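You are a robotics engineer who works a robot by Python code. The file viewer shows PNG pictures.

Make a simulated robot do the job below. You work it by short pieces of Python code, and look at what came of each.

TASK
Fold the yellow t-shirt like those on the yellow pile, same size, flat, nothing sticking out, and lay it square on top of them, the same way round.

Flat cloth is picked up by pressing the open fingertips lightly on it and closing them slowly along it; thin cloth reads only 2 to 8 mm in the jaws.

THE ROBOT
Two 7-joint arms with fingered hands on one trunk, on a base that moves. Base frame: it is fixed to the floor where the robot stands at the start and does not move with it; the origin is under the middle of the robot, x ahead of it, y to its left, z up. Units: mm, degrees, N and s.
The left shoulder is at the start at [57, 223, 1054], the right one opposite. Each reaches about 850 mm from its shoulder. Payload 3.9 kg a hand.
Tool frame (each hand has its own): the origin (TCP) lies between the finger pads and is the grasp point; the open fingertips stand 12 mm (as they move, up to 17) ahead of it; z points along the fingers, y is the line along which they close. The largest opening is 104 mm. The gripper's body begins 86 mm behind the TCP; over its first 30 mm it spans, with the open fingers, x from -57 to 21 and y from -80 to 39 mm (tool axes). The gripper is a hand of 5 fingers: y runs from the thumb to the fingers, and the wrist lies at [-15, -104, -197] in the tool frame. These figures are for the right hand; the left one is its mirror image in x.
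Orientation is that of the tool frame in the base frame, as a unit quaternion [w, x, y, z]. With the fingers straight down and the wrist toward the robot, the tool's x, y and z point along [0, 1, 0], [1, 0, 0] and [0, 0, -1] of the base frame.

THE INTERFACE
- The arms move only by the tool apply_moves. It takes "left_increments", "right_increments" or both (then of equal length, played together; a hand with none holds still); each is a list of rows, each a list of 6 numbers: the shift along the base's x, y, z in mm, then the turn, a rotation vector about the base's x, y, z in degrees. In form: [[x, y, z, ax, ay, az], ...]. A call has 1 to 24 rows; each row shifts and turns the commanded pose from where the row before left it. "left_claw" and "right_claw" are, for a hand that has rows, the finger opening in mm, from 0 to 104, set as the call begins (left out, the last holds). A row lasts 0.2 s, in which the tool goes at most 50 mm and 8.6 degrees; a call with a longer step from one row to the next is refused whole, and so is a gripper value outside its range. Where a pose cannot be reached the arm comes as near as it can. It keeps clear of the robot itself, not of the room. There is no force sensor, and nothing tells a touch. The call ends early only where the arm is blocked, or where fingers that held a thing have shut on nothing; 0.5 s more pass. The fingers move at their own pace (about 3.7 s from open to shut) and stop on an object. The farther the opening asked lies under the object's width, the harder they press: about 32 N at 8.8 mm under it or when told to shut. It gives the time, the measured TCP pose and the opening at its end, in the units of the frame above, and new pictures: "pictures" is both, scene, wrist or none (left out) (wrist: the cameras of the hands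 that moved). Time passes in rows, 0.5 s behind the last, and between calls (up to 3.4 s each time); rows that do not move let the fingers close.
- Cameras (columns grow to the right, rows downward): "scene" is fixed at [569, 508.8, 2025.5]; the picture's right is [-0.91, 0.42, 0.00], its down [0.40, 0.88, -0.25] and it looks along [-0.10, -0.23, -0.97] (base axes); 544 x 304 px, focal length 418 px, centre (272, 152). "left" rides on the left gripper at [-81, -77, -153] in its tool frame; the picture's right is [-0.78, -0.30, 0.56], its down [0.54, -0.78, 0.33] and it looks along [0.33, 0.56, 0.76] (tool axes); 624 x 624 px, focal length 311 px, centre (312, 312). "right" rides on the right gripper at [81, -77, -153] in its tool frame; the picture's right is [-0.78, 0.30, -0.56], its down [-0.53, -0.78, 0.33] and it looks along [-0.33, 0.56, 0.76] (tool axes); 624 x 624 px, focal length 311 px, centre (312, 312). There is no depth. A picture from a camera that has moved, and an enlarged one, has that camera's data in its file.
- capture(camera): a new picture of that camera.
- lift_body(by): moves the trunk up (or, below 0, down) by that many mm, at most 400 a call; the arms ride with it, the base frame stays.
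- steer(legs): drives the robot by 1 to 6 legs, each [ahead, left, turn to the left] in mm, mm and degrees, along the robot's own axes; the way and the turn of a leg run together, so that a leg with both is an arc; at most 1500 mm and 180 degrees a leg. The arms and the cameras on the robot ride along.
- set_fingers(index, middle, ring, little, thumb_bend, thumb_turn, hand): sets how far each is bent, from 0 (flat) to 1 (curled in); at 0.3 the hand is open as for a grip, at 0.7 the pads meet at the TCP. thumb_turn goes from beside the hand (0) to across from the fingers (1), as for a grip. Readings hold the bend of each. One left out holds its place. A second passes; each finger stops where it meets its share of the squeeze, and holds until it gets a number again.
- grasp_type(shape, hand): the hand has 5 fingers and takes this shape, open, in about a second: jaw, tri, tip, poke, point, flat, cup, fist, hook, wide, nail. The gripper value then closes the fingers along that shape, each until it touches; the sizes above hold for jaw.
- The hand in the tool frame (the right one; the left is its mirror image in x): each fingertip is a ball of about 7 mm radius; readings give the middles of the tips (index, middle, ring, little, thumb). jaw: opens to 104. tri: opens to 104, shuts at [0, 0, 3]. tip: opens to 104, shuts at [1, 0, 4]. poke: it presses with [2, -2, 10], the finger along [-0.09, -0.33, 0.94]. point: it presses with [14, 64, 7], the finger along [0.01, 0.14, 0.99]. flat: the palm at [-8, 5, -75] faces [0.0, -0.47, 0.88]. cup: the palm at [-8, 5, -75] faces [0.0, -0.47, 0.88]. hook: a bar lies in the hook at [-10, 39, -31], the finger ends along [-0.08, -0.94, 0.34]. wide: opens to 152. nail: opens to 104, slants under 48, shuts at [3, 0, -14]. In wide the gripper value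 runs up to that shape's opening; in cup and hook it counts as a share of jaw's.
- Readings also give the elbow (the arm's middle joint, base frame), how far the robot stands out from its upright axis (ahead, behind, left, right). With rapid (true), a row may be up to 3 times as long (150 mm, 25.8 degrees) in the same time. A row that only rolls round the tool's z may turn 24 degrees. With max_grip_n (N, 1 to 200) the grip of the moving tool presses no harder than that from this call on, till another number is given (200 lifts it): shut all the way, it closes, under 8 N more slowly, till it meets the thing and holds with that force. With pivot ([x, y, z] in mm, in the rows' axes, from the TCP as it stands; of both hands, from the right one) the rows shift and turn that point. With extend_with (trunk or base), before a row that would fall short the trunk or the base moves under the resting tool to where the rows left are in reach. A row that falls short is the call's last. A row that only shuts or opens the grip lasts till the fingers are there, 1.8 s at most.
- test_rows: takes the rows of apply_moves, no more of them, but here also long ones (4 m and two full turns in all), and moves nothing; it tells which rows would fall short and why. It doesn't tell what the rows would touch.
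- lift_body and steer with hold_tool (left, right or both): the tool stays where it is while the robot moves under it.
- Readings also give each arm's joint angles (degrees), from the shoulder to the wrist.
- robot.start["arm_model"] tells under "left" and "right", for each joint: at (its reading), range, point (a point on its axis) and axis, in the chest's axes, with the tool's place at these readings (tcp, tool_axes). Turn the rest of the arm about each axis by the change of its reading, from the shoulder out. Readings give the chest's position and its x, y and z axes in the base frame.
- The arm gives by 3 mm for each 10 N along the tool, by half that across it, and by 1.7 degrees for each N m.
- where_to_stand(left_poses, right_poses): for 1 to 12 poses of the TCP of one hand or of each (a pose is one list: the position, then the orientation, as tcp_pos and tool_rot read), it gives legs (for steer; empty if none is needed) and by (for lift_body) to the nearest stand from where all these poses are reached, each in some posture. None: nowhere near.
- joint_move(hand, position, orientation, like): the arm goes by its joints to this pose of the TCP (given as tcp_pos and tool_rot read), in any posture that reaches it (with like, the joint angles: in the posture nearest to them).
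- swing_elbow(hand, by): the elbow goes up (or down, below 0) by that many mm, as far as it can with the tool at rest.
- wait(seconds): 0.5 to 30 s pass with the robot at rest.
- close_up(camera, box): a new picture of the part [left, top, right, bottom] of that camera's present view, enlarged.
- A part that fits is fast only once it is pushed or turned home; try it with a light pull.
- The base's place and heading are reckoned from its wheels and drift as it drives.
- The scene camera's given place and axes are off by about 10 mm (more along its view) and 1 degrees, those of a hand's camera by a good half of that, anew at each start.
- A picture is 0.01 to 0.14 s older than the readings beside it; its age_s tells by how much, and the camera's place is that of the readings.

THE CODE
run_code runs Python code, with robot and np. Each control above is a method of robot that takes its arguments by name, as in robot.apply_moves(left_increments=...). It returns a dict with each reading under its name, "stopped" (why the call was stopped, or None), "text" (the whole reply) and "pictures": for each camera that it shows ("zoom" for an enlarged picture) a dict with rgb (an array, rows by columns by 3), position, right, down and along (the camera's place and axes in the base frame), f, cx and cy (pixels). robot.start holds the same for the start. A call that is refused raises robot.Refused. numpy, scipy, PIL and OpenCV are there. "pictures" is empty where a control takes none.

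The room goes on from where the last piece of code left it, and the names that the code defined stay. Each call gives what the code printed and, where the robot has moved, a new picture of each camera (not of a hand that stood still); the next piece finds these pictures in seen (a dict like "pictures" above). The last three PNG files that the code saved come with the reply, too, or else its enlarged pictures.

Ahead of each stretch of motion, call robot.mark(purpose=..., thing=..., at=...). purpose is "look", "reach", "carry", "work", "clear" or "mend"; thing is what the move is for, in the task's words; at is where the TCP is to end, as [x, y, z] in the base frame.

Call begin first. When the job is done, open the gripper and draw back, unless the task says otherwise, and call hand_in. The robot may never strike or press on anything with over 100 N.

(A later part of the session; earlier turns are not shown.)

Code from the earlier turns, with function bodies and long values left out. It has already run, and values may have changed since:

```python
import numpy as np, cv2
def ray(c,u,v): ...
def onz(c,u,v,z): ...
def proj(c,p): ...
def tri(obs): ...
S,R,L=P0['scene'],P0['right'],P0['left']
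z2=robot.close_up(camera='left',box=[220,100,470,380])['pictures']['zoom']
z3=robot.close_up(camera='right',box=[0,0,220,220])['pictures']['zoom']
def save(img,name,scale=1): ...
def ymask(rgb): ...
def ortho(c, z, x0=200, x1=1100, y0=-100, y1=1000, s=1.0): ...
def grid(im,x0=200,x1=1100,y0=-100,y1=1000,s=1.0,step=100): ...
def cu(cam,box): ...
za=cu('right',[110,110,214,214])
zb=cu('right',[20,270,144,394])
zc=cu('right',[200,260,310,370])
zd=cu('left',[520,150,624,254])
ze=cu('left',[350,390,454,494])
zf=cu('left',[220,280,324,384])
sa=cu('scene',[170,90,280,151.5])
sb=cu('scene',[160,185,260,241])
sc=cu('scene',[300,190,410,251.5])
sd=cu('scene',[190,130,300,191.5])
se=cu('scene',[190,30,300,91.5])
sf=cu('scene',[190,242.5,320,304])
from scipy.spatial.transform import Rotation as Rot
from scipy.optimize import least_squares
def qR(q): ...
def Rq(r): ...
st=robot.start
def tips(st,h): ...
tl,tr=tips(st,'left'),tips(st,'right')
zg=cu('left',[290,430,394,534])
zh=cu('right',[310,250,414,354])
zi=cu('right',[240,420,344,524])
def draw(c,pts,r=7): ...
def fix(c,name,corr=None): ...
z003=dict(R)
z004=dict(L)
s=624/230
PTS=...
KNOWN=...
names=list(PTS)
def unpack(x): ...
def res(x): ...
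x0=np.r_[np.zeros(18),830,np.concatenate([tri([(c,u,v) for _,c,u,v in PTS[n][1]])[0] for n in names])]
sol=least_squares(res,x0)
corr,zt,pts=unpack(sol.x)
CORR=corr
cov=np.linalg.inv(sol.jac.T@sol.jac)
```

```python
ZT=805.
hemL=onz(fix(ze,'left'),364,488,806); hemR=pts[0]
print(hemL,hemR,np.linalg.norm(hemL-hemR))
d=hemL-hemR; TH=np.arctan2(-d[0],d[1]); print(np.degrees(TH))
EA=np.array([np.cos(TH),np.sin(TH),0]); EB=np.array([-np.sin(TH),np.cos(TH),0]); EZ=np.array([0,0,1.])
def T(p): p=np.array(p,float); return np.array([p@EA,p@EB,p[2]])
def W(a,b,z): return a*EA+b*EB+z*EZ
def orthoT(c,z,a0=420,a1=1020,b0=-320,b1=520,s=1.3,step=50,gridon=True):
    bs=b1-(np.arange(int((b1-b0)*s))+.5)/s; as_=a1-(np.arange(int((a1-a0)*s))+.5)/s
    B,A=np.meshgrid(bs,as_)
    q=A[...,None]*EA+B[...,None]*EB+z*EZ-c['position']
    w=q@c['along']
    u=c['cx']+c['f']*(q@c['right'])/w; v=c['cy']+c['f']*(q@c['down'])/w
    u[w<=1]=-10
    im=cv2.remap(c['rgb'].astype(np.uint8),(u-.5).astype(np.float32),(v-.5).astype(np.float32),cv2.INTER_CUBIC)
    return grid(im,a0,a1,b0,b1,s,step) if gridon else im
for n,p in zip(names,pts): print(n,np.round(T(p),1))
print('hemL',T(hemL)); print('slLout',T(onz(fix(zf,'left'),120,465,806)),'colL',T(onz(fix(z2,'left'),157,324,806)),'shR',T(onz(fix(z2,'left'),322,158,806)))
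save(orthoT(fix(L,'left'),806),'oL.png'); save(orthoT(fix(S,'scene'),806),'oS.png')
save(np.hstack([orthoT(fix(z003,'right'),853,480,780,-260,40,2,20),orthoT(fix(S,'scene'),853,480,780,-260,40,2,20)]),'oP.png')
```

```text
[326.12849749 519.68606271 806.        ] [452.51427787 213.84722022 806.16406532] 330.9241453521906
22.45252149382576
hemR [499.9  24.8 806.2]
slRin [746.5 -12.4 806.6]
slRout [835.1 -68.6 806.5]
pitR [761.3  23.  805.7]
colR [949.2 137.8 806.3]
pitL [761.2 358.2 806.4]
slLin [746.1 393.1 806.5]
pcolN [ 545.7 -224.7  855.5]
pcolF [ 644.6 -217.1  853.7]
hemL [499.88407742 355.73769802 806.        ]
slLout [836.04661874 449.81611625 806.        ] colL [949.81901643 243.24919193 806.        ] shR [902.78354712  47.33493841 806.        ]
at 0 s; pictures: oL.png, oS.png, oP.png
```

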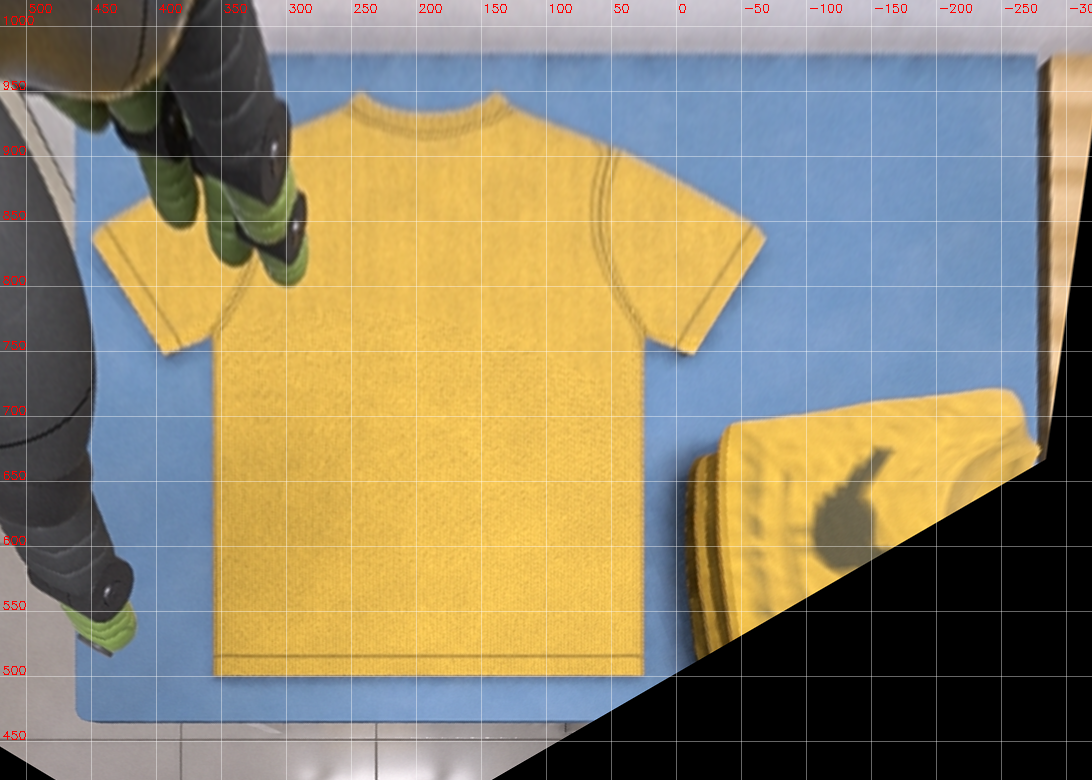

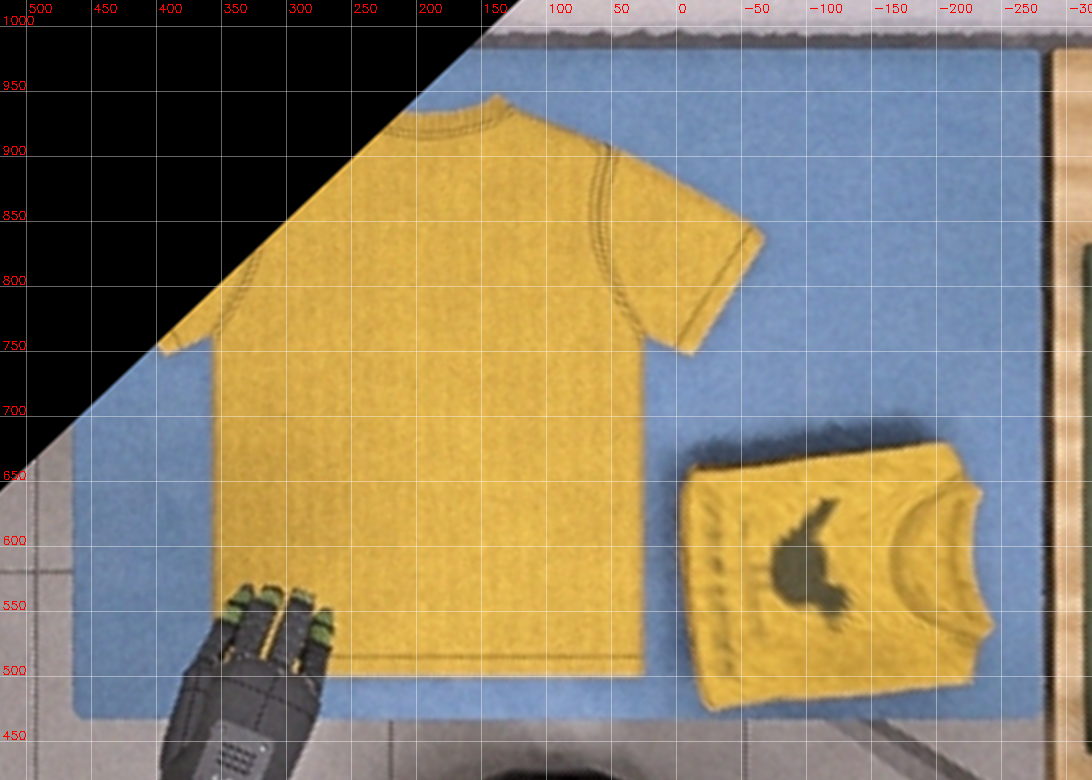

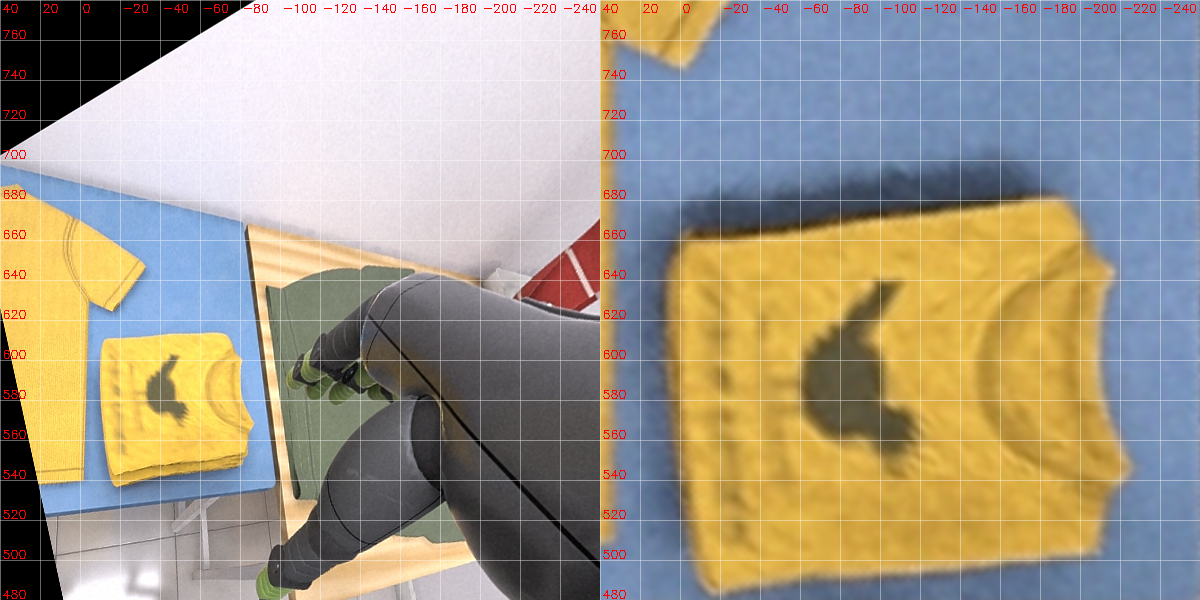

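```python
AM=robot.start['arm_model']
def fk(h,q):
    m=AM[h]; Rm=np.eye(3); t=np.zeros(3); P=[];A=[]
    for i in range(7):
        p=np.array(m['point'][i]); ax=np.array(m['axis'][i]); ax=ax/np.linalg.norm(ax)
        P.append(Rm@p+t); A.append(Rm@ax)
        Ri=Rot.from_rotvec(ax*np.radians(q[i]-m['at'][i])).as_matrix()
        t=t+Rm@(p-Ri@p); Rm=Rm@Ri
    return Rm@np.array(m['tcp'])+t, Rm@np.array(m['tool_axes']).T, np.array(P),np.array(A)
R0=np.array([[0,1,0],[1,0,0],[0,0,-1.]]).T
def ori(yaw,pitch=0,roll=0,th=None):
    # yaw vs table frame; pitch>0 fingers point ahead (wrist lower); roll>0 hand's body leans to its left
    th=TH if th is None else th
    return Rot.from_euler('z',np.degrees(th)+yaw,degrees=True)*Rot.from_euler('y',-pitch,degrees=True)*Rot.from_euler('x',-roll,degrees=True)*Rot.from_matrix(R0)
CH0p=np.array(st['chest position'])-[2.7,1.1,0]; CH0R=np.array(st['chest axes']).T
def chest(a,b,hd,dz=0):
    Rz=Rot.from_euler('z',np.degrees(TH)+hd,degrees=True).as_matrix()
    return W(a,b,0)+Rz@CH0p+[0,0,dz], Rz@CH0R
def ik(h,p,r,ch,q0=None,n=6):
    cp,cR=ch; pl=cR.T@(p-cp); Rl=cR.T@r.as_matrix(); rg=np.array(AM[h]['range'])
    def f(q):
        t,M,P,A=fk(h,q)
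        return np.r_[t-pl,200*Rot.from_matrix(M@Rl.T).as_rotvec(),0.3*((q-rg.mean(1))/(rg[:,1]-rg[:,0])*2)**3]
    best=None; rs=np.random.RandomState(0)
    for k in range(n):
        x0=np.clip(q0 if (k==0 and q0 is not None) else (AM['left']['at'] if k<=1 and h=='left' else rg.mean(1)+(rs.rand(7)-.5)*(rg[:,1]-rg[:,0])*.7),rg[:,0]+3,rg[:,1]-3)
        s=least_squares(f,x0,bounds=(rg[:,0]+2,rg[:,1]-2),max_nfev=60)
        if best is None or s.cost<best.cost: best=s
        if best.cost<0.05: break
    P=fk(h,best.x)[2]
    return best.x,np.linalg.norm(best.fun[:6]),T(cR@P[3]+cp)
for h in('left','right'):
    t,M,P,A=fk(h,AM[h]['at']); print(h,np.linalg.norm(P[3]-P[1]),np.linalg.norm(P[5]-P[3]),np.linalg.norm(t-P[5]),M.T@(P[5]-t))
def pose(a,b,z,yaw=0,pitch=0,roll=0): return list(W(a,b,z))+Rq(ori(yaw,pitch,roll))
LP=[pose(530,37,815,-20),pose(530,165,830,-20,0,30),pose(820,425,815,-30),pose(820,135,830,-30),pose(520,260,815,-30),pose(910,260,840,-30)]
RP=[pose(530,343,815,20),pose(530,215,830,20,0,-30),pose(820,-45,815,30),pose(820,245,830,30),pose(520,120,815,30),pose(910,120,840,30)]
r=robot.where_to_stand(left_poses=LP,right_poses=RP); print(r['text'])
print('wood corner',T(onz(fix(R,'right'),303,511,830)), T(onz(fix(S,'scene'),224,66,830)))
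s1=cu('scene',[260,0,544,304])
```

```text
left 328.28856209134057 303.0113034195259 223.72380293567335 [  14.96558 -104.49634 -197.26031]
right 328.1485791527978 303.0650590219862 223.62446198929135 [ -15.03172 -104.39985 -197.19831]
legs: [[225.0, 300.0, 0.0], [0.0, 0.0, 15.0]]
by: 200.0
wood corner [ 295.33201998 -267.45565648  830.        ] [ 422.58759666 -275.30750443  830.        ]
at 0 s; pictures: scene, 024_zoom.png
```

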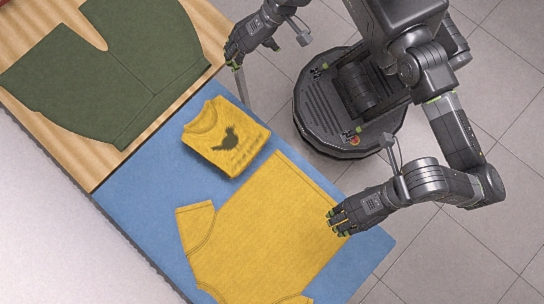

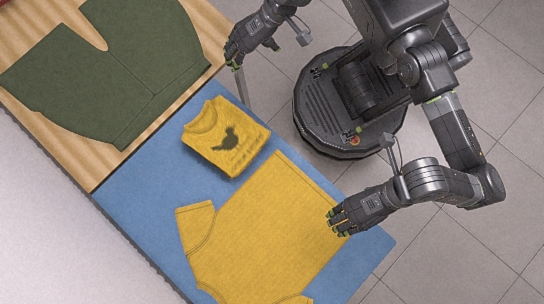

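```python
LPs=[(530,37,815,-20,0,0),(530,165,830,-20,0,35),(820,425,815,-45,0,0),(820,135,830,-45,0,-20),(520,260,815,-30,0,0),(910,260,840,-30,-20,0),(910,260,840,-30,0,0),(735,255,815,-30,20,0)]
import time
t0=time.time()
for a,dz in [(220,0),(220,120),(270,0),(270,120),(270,200),(310,200)]:
    ch=chest(a,190,0,dz); print('a',a,'dz',dz)
    q=None
    for p in LPs:
        q,e,el=ik('left',W(*p[:3]),ori(*p[3:]),ch,None,3)
        print('  ',p,np.round(q),round(e,1),np.round(el))
print(time.time()-t0)
```

```text
a 220 dz 0
   (530, 37, 815, -20, 0, 0) [ 105.  -10. -101.  116.   54.  -89.  110.] 0.0 [ 592.  338. 1081.]
   (530, 165, 830, -20, 0, 35) [ 81.  42. -90. 142.  37. -57. 100.] 8.8 [516. 618. 974.]
   (820, 425, 815, -45, 0, 0) [ 77.  49. -63.  84.  84. -62. -16.] 0.0 [489. 647. 975.]
   (820, 135, 830, -45, 0, -20) [ 84.   9. -74.  83.  41. -74.  20.] 0.0 [590. 445. 971.]
   (520, 260, 815, -30, 0, 0) [ 116.   34. -115.  142.   55.  -65.   87.] 40.0 [ 547.  579. 1125.]
   (910, 260, 840, -30, -20, 0) [ 97.  -4. -71.  16.  75. -77. -11.] 0.0 [ 599.  370. 1050.]
   (910, 260, 840, -30, 0, 0) [ 84.  18. -63.  62.  61. -66.   9.] 0.0 [583. 495. 981.]
   (735, 255, 815, -30, 20, 0) [ 62.  43. -63. 122.  28. -59.  46.] 0.0 [478. 623. 907.]
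a 220 dz 120
   (530, 37, 815, -20, 0, 0) [  38.   -5.  -78.  109.   -5. -101.   59.] 0.0 [431. 364. 890.]
   (530, 165, 830, -20, 0, 35) [ 25.  36. -57. 132.  24. -59.  63.] 0.0 [360. 590. 912.]
   (820, 425, 815, -45, 0, 0) [ 61.  43. -56.  77.  77. -54. -24.] 0.0 [ 477.  624. 1027.]
   (820, 135, 830, -45, 0, -20) [ 77.   9. -86.  76.  34. -59.  27.] 0.0 [ 577.  442. 1052.]
   (520, 260, 815, -30, 0, 0) [ 13.  31. -47. 142.   7. -86.  29.] 0.0 [305. 567. 887.]
   (910, 260, 840, -30, -20, 0) [ 88.  -8. -71.   7.  73. -64. -16.] 5.5 [ 590.  348. 1115.]
   (910, 260, 840, -30, 0, 0) [ 73.  15. -61.  55.  54. -55.   4.] 0.0 [ 565.  478. 1039.]
   (735, 255, 815, -30, 20, 0) [ 31.  31. -43. 111.  17. -50.  24.] 0.0 [393. 567. 910.]
a 270 dz 0
   (530, 37, 815, -20, 0, 0) [ 106.  -15. -101.  121.   56.  -93.  119.] 0.0 [ 633.  306. 1087.]
   (530, 165, 830, -20, 0, 35) [ 128.   20. -137.  142.    8.  -34.  160.] 41.4 [ 605.  512. 1190.]
   (820, 425, 815, -45, 0, 0) [ 74.  56. -63.  98.  83. -61.  -9.] 0.0 [505. 675. 979.]
   (820, 135, 830, -45, 0, -20) [ 93.  13. -88.  95.  46. -72.  36.] 0.0 [ 645.  467. 1017.]
   (520, 260, 815, -30, 0, 0) [ 119.   23. -114.  142.   64.  -68.   94.] 69.4 [ 618.  523. 1148.]
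   (910, 260, 840, -30, -20, 0) [ 88.  10. -62.  54.  63. -87.   7.] 0.0 [645. 454. 999.]
   (910, 260, 840, -30, 0, 0) [ 84.  26. -68.  79.  61. -67.  20.] 0.0 [618. 537. 981.]
   (735, 255, 815, -30, 20, 0) [ 49.  42. -53. 132.  23. -68.  43.] 0.0 [495. 617. 864.]
a 270 dz 120
   (530, 37, 815, -20, 0, 0) [  66.   -8. -104.  113.   20. -103.   98.] 0.0 [591. 347. 995.]
   (530, 165, 830, -20, 0, 35) [ 13.  34. -54. 139.  16. -62.  59.] 0.0 [353. 582. 895.]
   (820, 425, 815, -45, 0, 0) [ 69.  54. -76.  90.  81. -43. -14.] 0.0 [ 505.  667. 1074.]
   (820, 135, 830, -45, 0, -20) [ 71.  12. -81.  89.  27. -68.  29.] 0.0 [ 610.  458. 1021.]
   (520, 260, 815, -30, 0, 0) [ 44.  40. -87. 142.   6. -85.  63.] 27.2 [474. 609. 959.]
   (910, 260, 840, -30, -20, 0) [ 80.  10. -70.  48.  63. -72.   6.] 0.0 [ 634.  449. 1073.]
   (910, 260, 840, -30, 0, 0) [ 72.  24. -68.  74.  52. -56.  18.] 0.0 [ 600.  526. 1037.]
   (735, 255, 815, -30, 20, 0) [ 30.  38. -51. 120.   9. -51.  37.] 0.0 [431. 600. 927.]
a 270 dz 200
   (530, 37, 815, -20, 0, 0) [ 21.  -3. -79. 104. -21. -89.  57.] 0.0 [394. 377. 935.]
   (530, 165, 830, -20, 0, 35) [  2.  30. -48. 126.  16. -48.  46.] 0.0 [298. 564. 964.]
   (820, 425, 815, -45, 0, 0) [ 57.  48. -70.  81.  78. -39. -21.] 0.0 [ 501.  644. 1104.]
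   (820, 135, 830, -45, 0, -20) [ 61.   9. -81.  79.  18. -60.  28.] 0.0 [ 584.  445. 1056.]
   (520, 260, 815, -30, 0, 0) [ -6.  31. -46. 135.  -7. -68.  26.] 0.0 [261. 569. 973.]
   (910, 260, 840, -30, -20, 0) [ 75.   5. -70.  36.  62. -63.  -0.] 0.0 [ 625.  419. 1123.]
   (910, 260, 840, -30, 0, 0) [ 65.  20. -67.  64.  49. -48.  13.] 0.0 [ 587.  505. 1081.]
   (735, 255, 815, -30, 20, 0) [ 15.  27. -38. 108.   8. -39.  19.] 0.0 [368. 547. 958.]
a 310 dz 200
   (530, 37, 815, -20, 0, 0) [  6.  -5. -74. 106. -33. -86.  49.] 0.0 [353. 366. 929.]
   (530, 165, 830, -20, 0, 35) [ -4.  32. -50. 129.   9. -47.  49.] 0.0 [308. 571. 973.]
   (820, 425, 815, -45, 0, 0) [ 48.  52. -61.  91.  70. -41. -16.] 0.0 [ 506.  659. 1092.]
   (820, 135, 830, -45, 0, -20) [ 55.  11. -77.  88.  12. -66.  27.] 0.0 [ 600.  454. 1030.]
   (520, 260, 815, -30, 0, 0) [-12.  33. -49. 137. -14. -66.  30.] 0.0 [273. 579. 986.]
   (910, 260, 840, -30, -20, 0) [ 73.  14. -76.  56.  61. -65.  12.] 0.0 [ 655.  471. 1114.]
   (910, 260, 840, -30, 0, 0) [ 73.  27. -88.  77.  49. -42.  33.] 0.0 [ 634.  543. 1122.]
   (735, 255, 815, -30, 20, 0) [  7.  26. -36. 114.   5. -40.  17.] 0.0 [367. 545. 954.]
5.880967378616333
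at 0 s; pictures: none, as the robot has not moved
```

```python
zl=cu('left',[0,324,300,624]); 
Lf=fix(L,'left')
for u,v in [(275,492),(235,535),(213,583),(160,612),(60,565),(343,622),(215,555)]:
    print((u,v),np.round(T(onz(Lf,u,v,0))))
Sf=fix(S,'scene')
for u,v in [(294,105),(320,152),(360,158),(400,135),(330,50),(544,304),(544,0),(400,304)]:
    print((u,v),np.round(onz(Sf,u,v,200)), np.round(T(onz(Sf,u,v,0))))
zr=cu('right',[0,324,300,624])
```

```text
(275, 492) [ 982. 1089.    0.]
(235, 535) [1001. 1374.    0.]
(213, 583) [ 940. 1585.    0.]
(160, 612) [1052. 1950.    0.]
(60, 565) [1831. 2768.    0.]
(343, 622) [ 501. 1105.    0.]
(215, 555) [1016. 1520.    0.]
(294, 105) [234. -90. 200.] [ 122. -218.    0.]
(320, 152) [222. 163. 200.] [217.  46.   0.]
(360, 158) [ 71. 262. 200.] [105. 211.   0.]
(400, 135) [-142.  242.  200.] [-122.  281.    0.]
(330, 50) [ -41. -271.  200.] [-237. -288.    0.]
(544, 304) [-330. 1119.  200.] [  56. 1260.    0.]
(544, 0) [-1110.   -74.   200.] [-1248.   367.     0.]
(400, 304) [204. 880. 200.] [503. 788.   0.]
at 0 s; pictures: 026_zoom.png, 027_zoom.png
```

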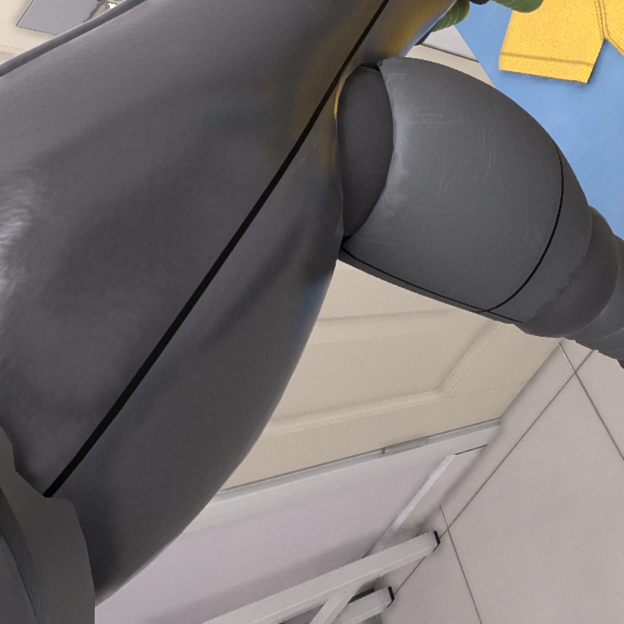

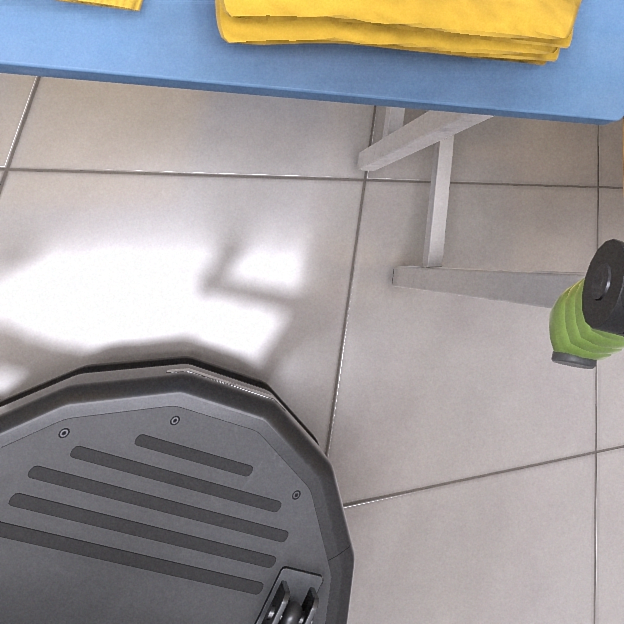

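```python
def show(r,keys=None):
    print('t',r['time'],'stopped',r['stopped'])
    for h in('left','right'):
        print(h,'T',np.round(T(r[h+'_tcp_pos']),1),'gap',r[h+'_finger_gap'],'q',r[h+'_joint angles'],'elbow',np.round(T(r[h+'_elbow'])))
    print('base',r.get('robot x, y, heading'),'chest',r.get('chest position'),r.get('chest axes'),r.get('trunk travel left (down, up)'))
robot.mark(purpose='reach',thing='yellow t-shirt',at=[376,474,1226])
cur=robot.lift_body(by=170); show(cur); print(cur['text'])
```

```text
t 2.7 stopped None
left T [ 528.2  294.8 1226. ] gap 103.7 q [22.9, 94.4, 10.7, 105.1, 93.0, -85.1, 15.8] elbow [ 228.  500. 1267.]
right T [ 418.9 -123.8 1249.4] gap 103.7 q [116.8, 11.2, -80.7, 94.5, -99.8, 97.7, -98.1] elbow [ 177. -362. 1380.]
base [2.7, 1.1, -0.0] chest [-26.8, 3.0, 1232.6] [[1.0, 0.0, -0.009], [0.0, 1.0, -0.0024], [0.009, 0.0024, 1.0]] [-348.0, 43.0]
time: 2.7
left_tcp_pos: [375.6, 474.2, 1226.0]
left_tool_rot: [0.0, 0.708, 0.706, 0.0]
left_finger_gap: 103.7
left_shape: jaw
left_bend: [0.3, 0.3, 0.3, 0.3, 0.3, 0.97]
left_fingertips: [[-5.6, 58.0, 3.9], [11.1, 59.3, 3.4], [27.5, 60.3, -0.2], [43.5, 57.6, -18.3], [-0.1, -59.2, 2.0]]
left_joint angles: [22.9, 94.4, 10.7, 105.1, 93.0, -85.1, 15.8]
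left_elbow: [20.0, 549.0, 1267.0]
right_tcp_pos: [434.4, 45.6, 1249.4]
right_tool_rot: [-0.002, 0.707, 0.707, -0.001]
right_finger_gap: 103.7
right_shape: jaw
right_bend: [0.3, 0.3, 0.3, 0.3, 0.3, 0.97]
right_fingertips: [[6.3, 58.0, 2.6], [-11.2, 59.0, 4.5], [-27.6, 58.6, -0.1], [-42.9, 56.6, -18.9], [-0.5, -58.4, 1.9]]
right_joint angles: [116.8, 11.2, -80.7, 94.5, -99.8, 97.7, -98.1]
right_elbow: [302.0, -267.0, 1380.0]
trunk travel left (down, up): [-348.0, 43.0]
robot x, y, heading: [2.7, 1.1, -0.0]
stands out: [510.0, 340.0, 610.0, 320.0]
chest position: [-26.8, 3.0, 1232.6]
chest axes: [[1.0, 0.0, -0.009], [0.0, 1.0, -0.0024], [0.009, 0.0024, 1.0]]
at 3 s; pictures: scene, right, left
```

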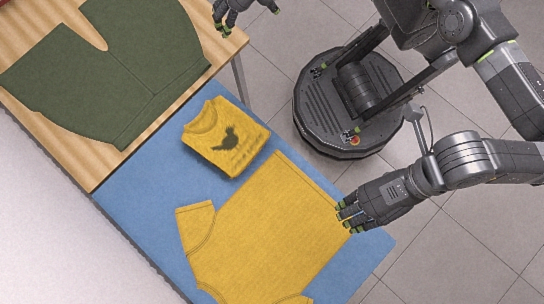

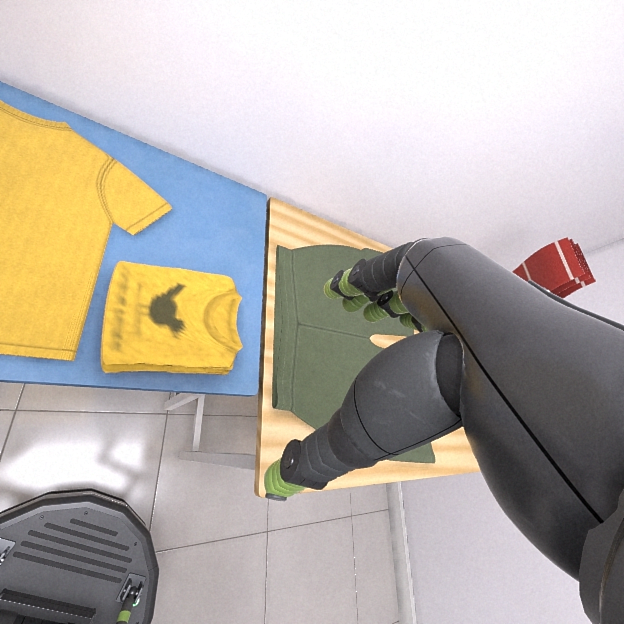

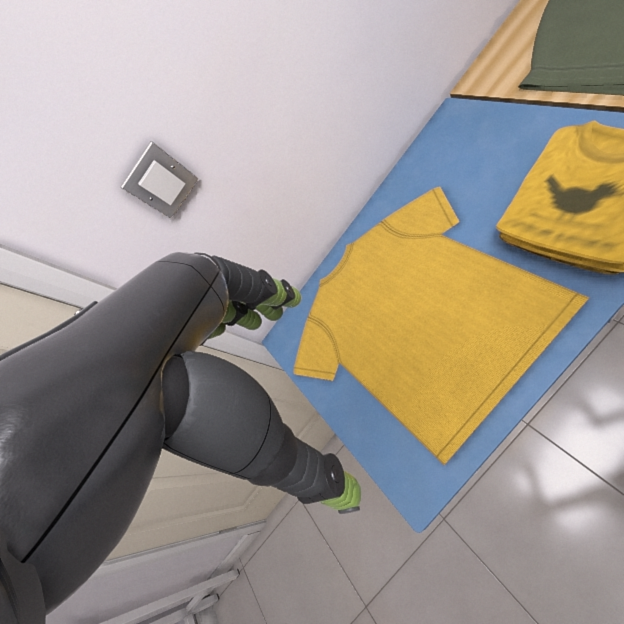

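```python
P1=dict(seen); R1,L1=P1['right'],P1['left']
print('switch',T(tri([(fix(L,'left'),33,88),(fix(L1,'left'),162,180)])[0]))
print('foot R',T(onz(fix(R,'right'),174,404,0)),'wood foot',T(onz(fix(R,'right'),190,458,0)),'foot L?',T(onz(fix(L,'left'),455,482,0)))
y1=cu('right',[40,180,270,410]); y2=cu('left',[394,100,624,330]); y3=cu('left',[260,230,500,470])
```

```text
switch [1005.29101169  271.6302314  1194.72989639]
foot R [ 511.16304239 -246.52157767    0.        ] wood foot [ 333.25585733 -323.5715763     0.        ] foot L? [524.32182648 493.77157598   0.        ]
at 3 s; pictures: 030_zoom.png, 031_zoom.png, 032_zoom.png
```

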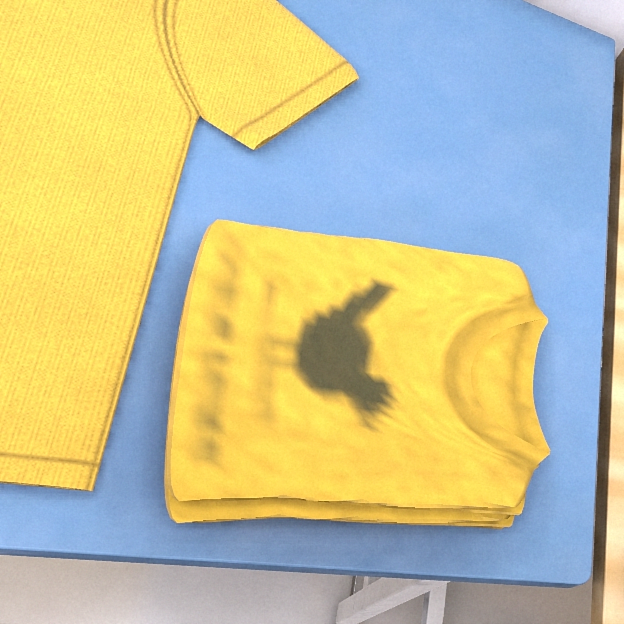

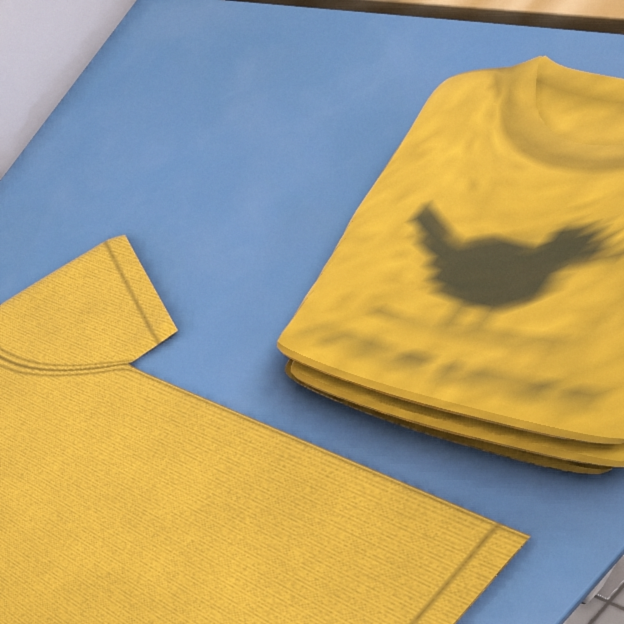

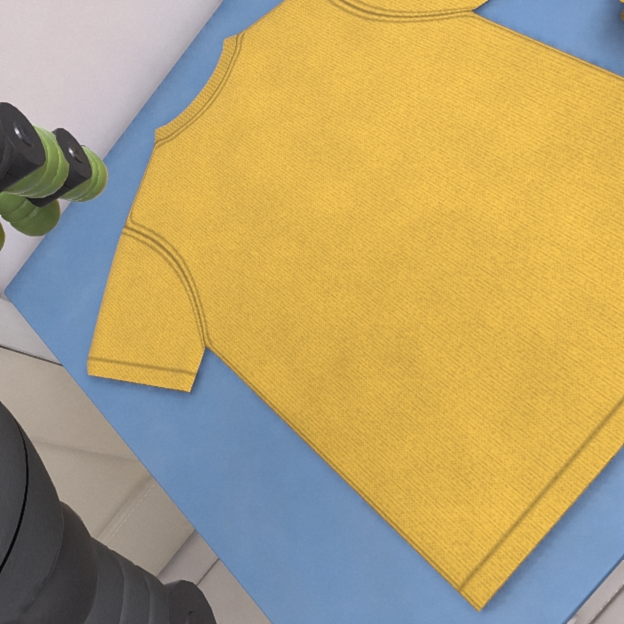

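```python
PTS['hemR'][1].extend([('right',y1,93,491),('left',y2,530,537)])
PTS['slRin'][1].extend([('right',y1,254,150),('left',y2,178,330)])
PTS['slRout'][1].extend([('right',y1,359,77),('left',y2,125,235)])
PTS['pitR'][1].extend([('right',y1,199,116),('left',y2,131,364)])
PTS['pitL'][1].extend([('left',y3,206,347)])
PTS['slLin'][1].extend([('left',y3,190,392)])
PTS['colR'][1].extend([('left',y3,224,40)])
PTS['pcolN'][1].extend([('right',y1,550,452)])
PTS['pcolF'][1].extend([('right',y1,548,320),('left',y2,544,56)])
PTS['hemL']=('t',[('left',ze,364,488),('left',y3,481,611)])
PTS['slLout']=('t',[('left',zf,120,465),('left',y3,88,374)])
names=list(PTS)
x0=np.r_[sol.x[:19],np.concatenate([tri([(fix(c,cn),u,v) for cn,c,u,v in PTS[n][1]])[0] for n in names])]
sol=least_squares(res,x0)
corr,zt,pts=unpack(sol.x); CORR=corr
cov=np.linalg.inv(sol.jac.T@sol.jac)
print(np.round(np.abs(sol.fun).max(),1),sol.cost); print({k:np.round(v,2) for k,v in corr.items()},zt,np.sqrt(cov[18,18]))
for n,p in zip(names,pts): print(n,np.round(T(p),1))
save(np.hstack([orthoT(fix(y1,'right'),853,460,720,-260,40,2,20),orthoT(fix(S,'scene'),853,460,720,-260,40,2,20)]),'oP.png')
CH0p=np.array(cur['chest position'])-[2.7,1.1,0]; CH0R=np.array(cur['chest axes']).T
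for a in (270,300):
    ch=chest(a,190,0,0); print('a',a)
    for h,p in [('left',(530,37,815,-10,0,0)),('left',(530,165,830,-10,0,35)),('left',(910,260,840,-30,-20,0)),('left',(910,260,840,-30,0,0)),('right',(820,-45,815,60,0,0)),('right',(820,250,830,60,0,0)),('right',(820,250,830,60,-25,0)),('right',(820,250,830,10,0,30))]:
        q,e,el=ik(h,W(*p[:3]),ori(*p[3:]),ch,None,6)
        print('  ',h,p,np.round(q),round(e,1),np.round(el))
```

```text
1.6 12.778714224915184
{'scene': array([-7.25, -1.3 , -3.63, -0.45, -1.14, -0.02]), 'left': array([ 1.63, -4.44,  5.68, -0.05,  0.2 , -0.19]), 'right': array([-2.31,  1.73,  2.93, -0.17, -0.31,  0.08])} 805.5861956940042 1.9628298335800536
hemR [500.   24.8 805.5]
slRin [746.8 -12.6 805.8]
slRout [835.7 -68.9 805.7]
pitR [761.5  22.8 805.1]
colR [949.8 137.7 805.4]
pitL [761.7 358.4 805.7]
slLin [746.7 393.3 805.8]
pcolN [ 545.7 -225.1  854.6]
pcolF [ 644.9 -217.5  852.9]
hemL [500.1 355.9 805.6]
slLout [836.7 450.  805.5]
a 270
   left (530, 37, 815, -10, 0, 0) [ 40.  -5. -95. 100.   3. -99.  87.] 0.0 [486. 366. 982.]
   left (530, 165, 830, -10, 0, 35) [ -2.  28. -49. 127.   8. -54.  61.] 0.0 [280. 554. 937.]
   left (910, 260, 840, -30, -20, 0) [ 73.  -8. -69.   7.  69. -57. -17.] 11.1 [ 589.  349. 1144.]
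   left (910, 260, 840, -30, 0, 0) [ 61.  13. -67.  50.  57. -46.   3.] 0.0 [ 565.  471. 1083.]
   right (820, -45, 815, 60, 0, 0) [ 55.  40. -66.  63. -84.  51. 127.] 0.0 [ 499. -228. 1086.]
   right (820, 250, 830, 60, 0, 0) [  54.    4.  -59.   57. -122.   54.  158.] 0.0 [ 548.  -42. 1045.]
   right (820, 250, 830, 60, -25, 0) [ 72. -21. -88.   8. -94.  63. 148.] 2.8 [ 563.  103. 1139.]
   right (820, 250, 830, 10, 0, 30) [ 55. -14. -75.  47.   2. -80.  46.] 0.0 [ 538.   66. 1057.]
a 300
   left (530, 37, 815, -10, 0, 0) [ 11.  -7. -76. 103. -25. -96.  61.] 0.0 [376. 352. 917.]
   left (530, 165, 830, -10, 0, 35) [ -7.  29. -50. 130.   3. -54.  62.] 0.0 [286. 558. 940.]
   left (910, 260, 840, -30, -20, 0) [ 68.   1. -64.  30.  59. -65.  -5.] 0.0 [ 615.  402. 1114.]
   left (910, 260, 840, -30, 0, 0) [ 63.  20. -75.  62.  56. -45.  15.] 0.0 [ 590.  506. 1090.]
   right (820, -45, 815, 60, 0, 0) [ 48.  43. -58.  73. -92.  53. 132.] 0.0 [ 501. -244. 1069.]
   right (820, 250, 830, 60, 0, 0) [  45.    4.  -49.   67. -133.   62.  160.] 0.0 [ 549.  -42. 1008.]
   right (820, 250, 830, 60, -25, 0) [ 69.  -8. -84.  37.  73. -67. -15.] 0.0 [ 610.   32. 1118.]
   right (820, 250, 830, 10, 0, 30) [ 48. -13. -67.  57.  -8. -86.  43.] 0.0 [ 546.   57. 1024.]
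at 3 s; pictures: oP.png
```

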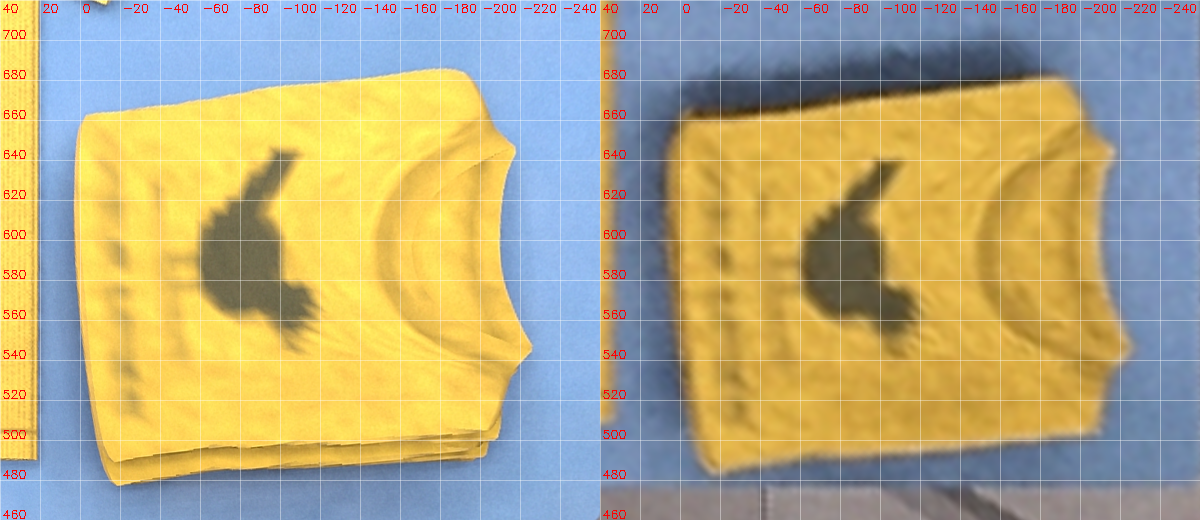

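```python
ch=chest(300,190,0,0)
q,e,el=ik('right',W(815,-40,980),ori(62),ch,np.array([48,43,-58,73,88,-53,-48.]),1); print(np.round(q),e,el)
robot.mark(purpose='reach',thing='yellow t-shirt, right sleeve',at=[517.7,-229,980])
cur=robot.joint_move(hand='right',position=[517.7,-229,980],orientation=Rq(ori(62,th=0)),like=[float(v) for v in q]); show(cur)
d=(W(300,190,0)-[2.7,1.1,0])[:2]; hh=TH/2
leg=np.array([[np.cos(hh),np.sin(hh)],[-np.sin(hh),np.cos(hh)]])@d/(np.sin(hh)/hh); print(leg)
if cur['stopped'] is None:
    robot.mark(purpose='reach',thing='yellow t-shirt',at=list(W(815,-40,980)))
    cur=robot.steer(legs=[[float(leg[0]),float(leg[1]),float(np.degrees(TH))]]); show(cur); print(cur['text'][:300]); print(T(list(cur['robot x, y, heading'][:2])+[0]))
```

```text
[ 60.  49. -54.  87.  90. -69. -34.] 0.0020652437892286248 [ 510.73834104 -271.03550497 1128.86868073]
t 8.4 stopped None
left T [ 528.1  294.4 1227.2] gap 103.7 q [24.3, 93.9, 9.5, 105.0, 92.7, -85.3, 15.5] elbow [ 229.  501. 1266.]
right T [ 391.8 -408.9  979.2] gap 103.7 q [59.1, 48.7, -52.5, 86.9, 89.1, -69.9, -34.4] elbow [  22. -506. 1126.]
base [2.7, 1.1, -0.0] chest [-27.2, 1.0, 1234.2] [[1.0, 0.0, -0.0083], [0.0, 1.0, -0.0008], [0.0083, 0.0008, 1.0]] [-348.0, 43.0]
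[256.04249874 245.78605074]
t 11.4 stopped None
left T [ 676.7  659.9 1227.2] gap 103.7 q [24.2, 93.9, 9.5, 104.9, 92.7, -85.3, 15.5] elbow [ 321.  738. 1266.]
right T [814.3 -43.6 980.1] gap 103.7 q [59.2, 48.8, -52.5, 87.0, 89.2, -70.0, -34.4] elbow [ 508. -272. 1127.]
base [203.6, 287.1, 22.0] chest [177.7, 278.7, 1234.2] [[0.9268, 0.3755, -0.0082], [-0.3755, 0.9268, -0.0008], [0.0074, 0.0038, 1.0]] [-348.0, 43.0]
time: 11.4
left_tcp_pos: [373.4, 868.3, 1227.2]
left_tool_rot: [0.0, 0.559, 0.829, 0.001]
left_finger_gap: 103.7
left_shape: jaw
left_bend: [0.3, 0.3, 0.3, 0.3, 0.3, 0.97]
left_fingertips: [[-5.6, 58.0, 3.9], [11.1, 59.3, 3.4], [27.5, 60.3, -0.2], [43.5, 57.6, -18.3], [-0.1, -59.2, 2.0]]
left_joint 
[297.81495057 187.57831755   0.        ]
at 11 s; pictures: scene, right, left
```

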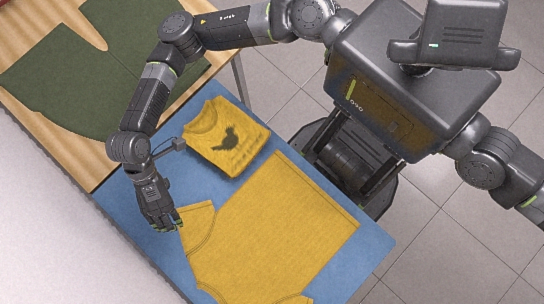

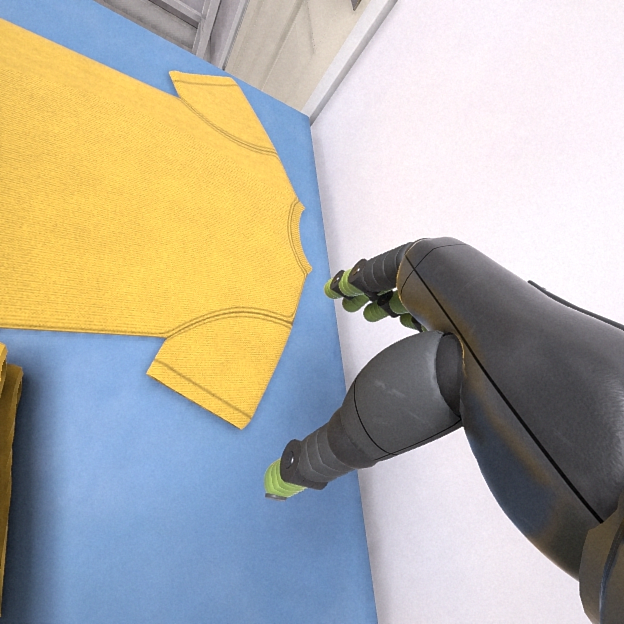

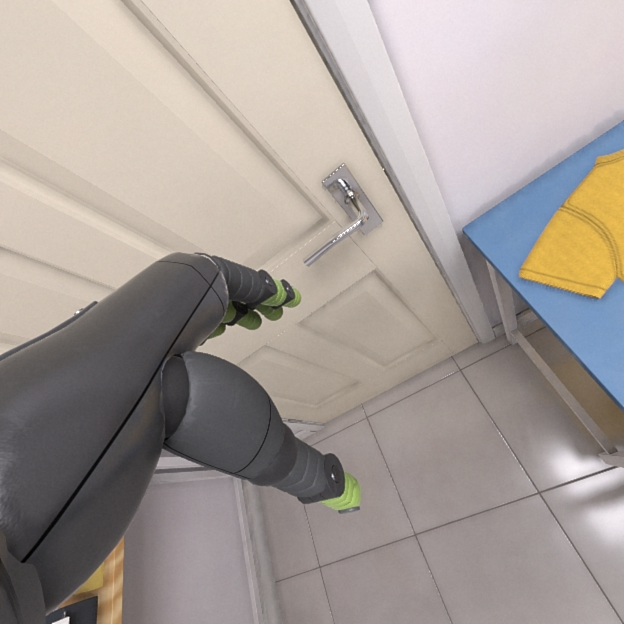

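```python
R2,L2=seen['right'],seen['left']
w1=cu('right',[130,240,330,440]); w2=cu('right',[150,40,350,240]); w3=cu('left',[484,180,624,320])
def rows_for(p0,r0,wps):
    rows=[];p,r=np.array(p0,float),r0
    for pp,rr in wps:
        rows.append([float(v) for v in np.r_[pp-p,np.degrees((rr*r.inv()).as_rotvec())]]); p,r=np.array(pp,float),rr
    return rows
def now(h,r=None):
    r=r or cur; return np.array(r[h+'_tcp_pos']),qR(r[h+'_tool_rot'])
from scipy.interpolate import PchipInterpolator, CubicSpline
def path(h,keys,n,ease=True,start=None):
    # keys: (a,b,z,yaw,pitch,roll); smooth curve from present pose through keys, n rows
    p0,r0=start or CMD[h]
    P=[p0]+[W(*k[:3]) for k in keys]; Rs=[r0]+[ori(*k[3:]) for k in keys]
    dl=[max(np.linalg.norm(P[i+1]-P[i]),np.degrees((Rs[i+1]*Rs[i].inv()).magnitude())*4,1e-3) for i in range(len(keys))]
    s=np.r_[0,np.cumsum(dl)]; s/=s[-1]
    f=PchipInterpolator(s,np.array(P))
    from scipy.spatial.transform import Slerp
    g=Slerp(s,Rot.concatenate(Rs))
    u=np.arange(1,n+1)/n
    if ease: u=0.5*u+0.5*(u*u*(3-2*u))
    u=np.clip(u,0,1)
    return [(f(x),g(x)) for x in u]
CMD={h:now(h) for h in('left','right')}
wl=path('left',[(590,330,1050,-10,0,0),(540,60,900,-3,0,0)],20)
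r=robot.test_rows(left_increments=rows_for(*CMD['left'],wl)); print(r['text'])
```

```text
left hand would fall short: row 8, 9, 10, 11, 12, 13, 14, 15, 16, 17, 18, 19, 20 (row 8: joint 4 at its end (1 is at the shoulder); short by 27.0 mm and 1.0 degrees; another posture of the arm reaches the last pose; with extend_with the robot looks for a place from which the rows are in reach)
left fingertips at the last pose, as now bent (base frame): [[533.0, 274.0, 898.0], [528.0, 291.0, 897.0], [523.0, 307.0, 901.0], [516.0, 320.0, 920.0], [421.0, 241.0, 899.0]]
at 11 s; pictures: scene, 036_zoom.png, 037_zoom.png, 038_zoom.png
```

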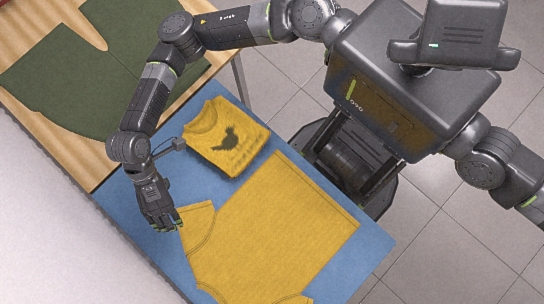

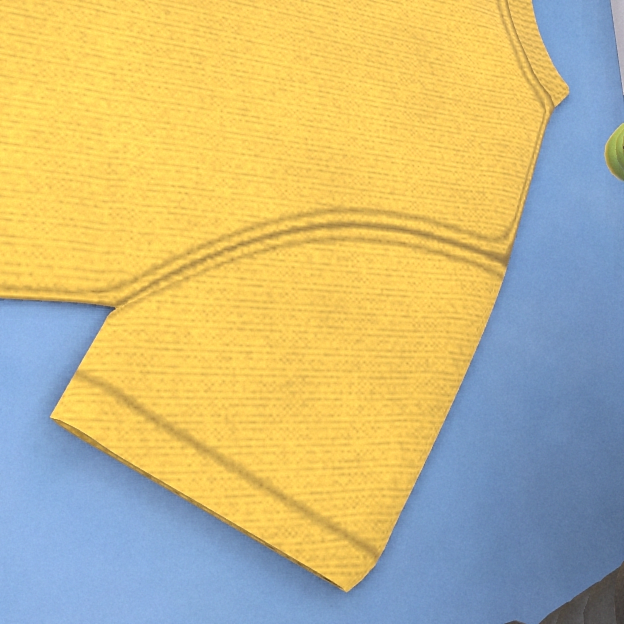

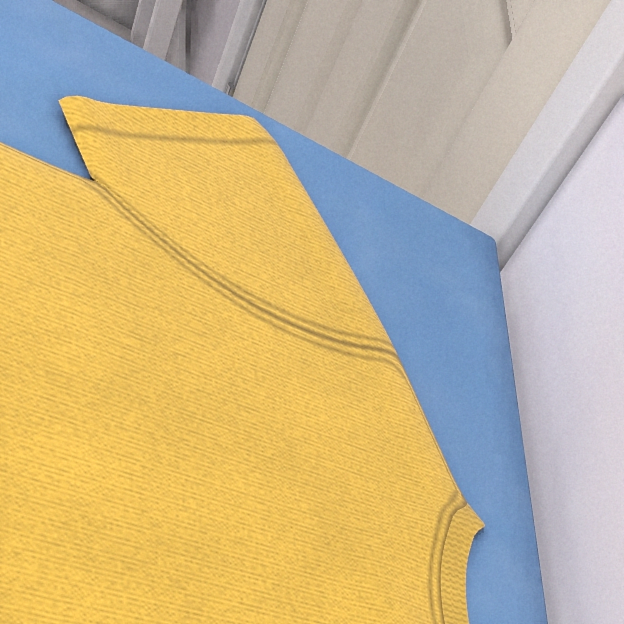

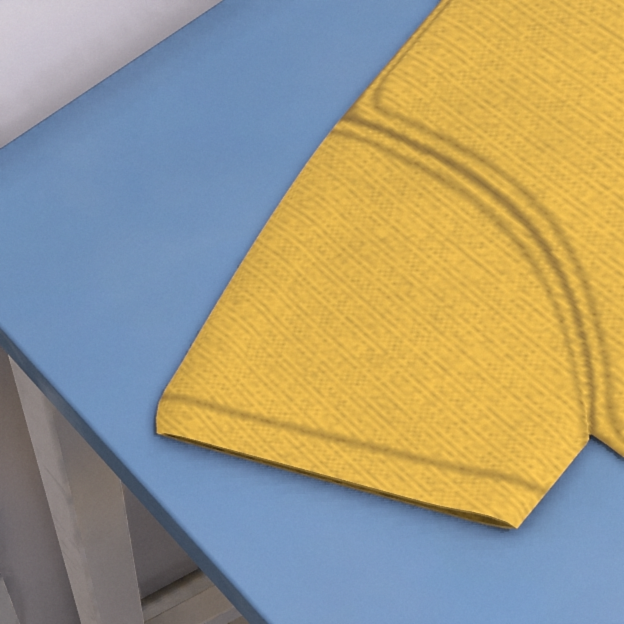

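```python
PTS['slRin'][1].append(('right2',w1,50,418)); PTS['slRout'][1].append(('right2',w1,346,592)); PTS['pitR'][1].append(('right2',w1,115,308)); PTS['colR'][1].append(('right2',w1,570,94))
PTS['pitL'][1].extend([('right2',w2,93,179),('left2',w3,589,434)]); PTS['slLin'][1].extend([('right2',w2,59,100),('left2',w3,517,528)]); PTS['slLout'][1].append(('left2',w3,157,433))
PTS['colL']=('t',[('left',z2,157,324),('left',y3,155,129),('right2',w2,485,527)])
names=list(PTS); C0=np.array([203.6,287.1,0])
def shift(c,dr,inv=False):
    Rz=Rot.from_euler('z',dr[2],degrees=True); d=dict(c); t=np.array([dr[0],dr[1],0])
    if inv: Rz=Rz.inv(); d['position']=Rz.apply(np.array(c['position'])-C0-t)+C0
    else: d['position']=Rz.apply(np.array(c['position'])-C0)+C0+t
    for k in('right','down','along'): d[k]=Rz.apply(c[k])
    return d
def res2(x):
    dr=x[-3:]; corr,zt,pts=unpack(x[:-3]); r=[]
    r+=list(corr['scene']/[7,7,12,.7,.7,.7])+list(dr/[15,15,1.5])
    for h in('left','right'): r+=list(corr[h]/[4,4,4,.45,.45,.45])
    for n,p in zip(names,pts):
        k,obs=PTS[n]
        if k=='t': r.append((p[2]-zt)/1.0)
        for cn,c,u,v in obs:
            cc=shift(fix(c,cn[:-1],corr),dr) if cn[-1]=='2' else fix(c,cn,corr)
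            r+=list((proj(cc,p)-[u,v])/2.0)
    for cn,c,p,u,v,sg in KNOWN: r+=list((proj(fix(c,cn,corr),p)-[u,v])/(sg*1.5))
    return np.array(r)
x0=np.r_[sol.x,W(950,243,805.6),0,0,0]
sol2=least_squares(res2,x0); DR=sol2.x[-3:]
corr,zt,pts=unpack(sol2.x[:-3]); CORR=corr
cov=np.linalg.inv(sol2.jac.T@sol2.jac)
print(np.round(np.abs(sol2.fun).max(),1),sol2.cost,'drift',DR); print({k:np.round(v,2) for k,v in corr.items()},zt,np.sqrt(cov[18,18]))
for n,p in zip(names,pts): print(n,np.round(T(p),1))
```

```text
1.8 17.011442827921496 drift [0.82411159 0.61124412 0.28437591]
{'scene': array([-4.97, -2.42, -4.95, -0.51, -1.29, -0.03]), 'left': array([ 1.56, -4.47,  5.83, -0.05,  0.21, -0.28]), 'right': array([-2.4 ,  1.91,  4.24, -0.1 , -0.25,  0.07])} 804.496444795121 1.149080158623552
hemR [500.7  23.8 804.5]
slRin [747.4 -13.4 805.1]
slRout [837.4 -70.  804.4]
pitR [763.1  21.9 803.7]
colR [952.  136.9 804. ]
pitL [762.9 358.8 804.2]
slLin [746.7 393.2 805.7]
pcolN [ 546.6 -226.2  853.8]
pcolF [ 645.8 -218.5  852.7]
hemL [500.3 355.7 804.6]
slLout [837.  450.3 804.5]
colL [951.8 243.  804.4]
at 11 s; pictures: none, as the robot has not moved
```

```python
TH0=TH; TH=TH0-np.radians(DR[2])
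O=Rot.from_euler('z',-DR[2],degrees=True).apply(-C0-np.array([DR[0],DR[1],0]))+C0
EA=np.array([np.cos(TH),np.sin(TH),0]); EB=np.array([-np.sin(TH),np.cos(TH),0])
def T(p): p=np.array(p,float)-O; return np.array([p@EA,p@EB,p[2]])
def W(a,b,z): return O+a*EA+b*EB+z*EZ
def cam(c,name):
    c=fix(c,name)
    return shift(c,DR,True) if name=='scene' else c
def orthoT(c,z,a0=440,a1=1000,b0=-280,b1=480,s=1.3,step=50,gridon=True):
    bs=b1-(np.arange(int((b1-b0)*s))+.5)/s; as_=a1-(np.arange(int((a1-a0)*s))+.5)/s
    B,A=np.meshgrid(bs,as_)
    q=O+A[...,None]*EA+B[...,None]*EB+z*EZ-c['position']
    w=q@c['along']
    u=c['cx']+c['f']*(q@c['right'])/w; v=c['cy']+c['f']*(q@c['down'])/w
    u[w<=1]=-10
    im=cv2.remap(c['rgb'].astype(np.uint8),(u-.5).astype(np.float32),(v-.5).astype(np.float32),cv2.INTER_CUBIC)
    return grid(im,a0,a1,b0,b1,s,step) if gridon else im
def mv(wl=None,wr=None,test=False,**kw):
    global cur
    a={}
    if wl: a['left_increments']=rows_for(*CMD['left'],wl)
    if wr: a['right_increments']=rows_for(*CMD['right'],wr)
    if test:
        r=robot.test_rows(**a); print('\n'.join(l for l in r['text'].split('\n') if 'fingertips at' not in l)); return r
    cur=robot.apply_moves(**a,**kw)
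    if wl: CMD['left']=wl[-1]
    if wr: CMD['right']=wr[-1]
    print('t',cur['time'],'stopped',cur['stopped'])
    for h,w in(('left',wl),('right',wr)):
        if w:
            p,r=now(h)
            print(h,'T',np.round(T(p),1),'err',np.round(T(p)-T(CMD[h][0]),1),'rot',np.round(np.degrees((r*CMD[h][1].inv()).as_rotvec()),1),'gap',cur[h+'_finger_gap'],'q',np.round(cur[h+'_joint angles']),'elbow',np.round(T(cur[h+'_elbow'])))
            print('   tips',cur[h+'_fingertips'],'bend',cur[h+'_bend'])
    return cur
wl=path('left',[(690,400,1070,-10,0,0),(610,170,950,-5,0,0),(538,40,860,0,0,0)],22)
wr=path('right',[(822,-35,860,62,0,0)],22)
r=mv(wl,wr,test=True)
```

```text
left hand would fall short: row 13, 14, 15, 16, 17, 18, 19, 20, 21, 22 (row 13: joint 1, 2 at its end (1 is at the shoulder); short by 10.0 mm and 0.0 degrees; another posture of the arm reaches the last pose; with extend_with the robot looks for a place from which the rows are in reach)
at 11 s; pictures: scene
```

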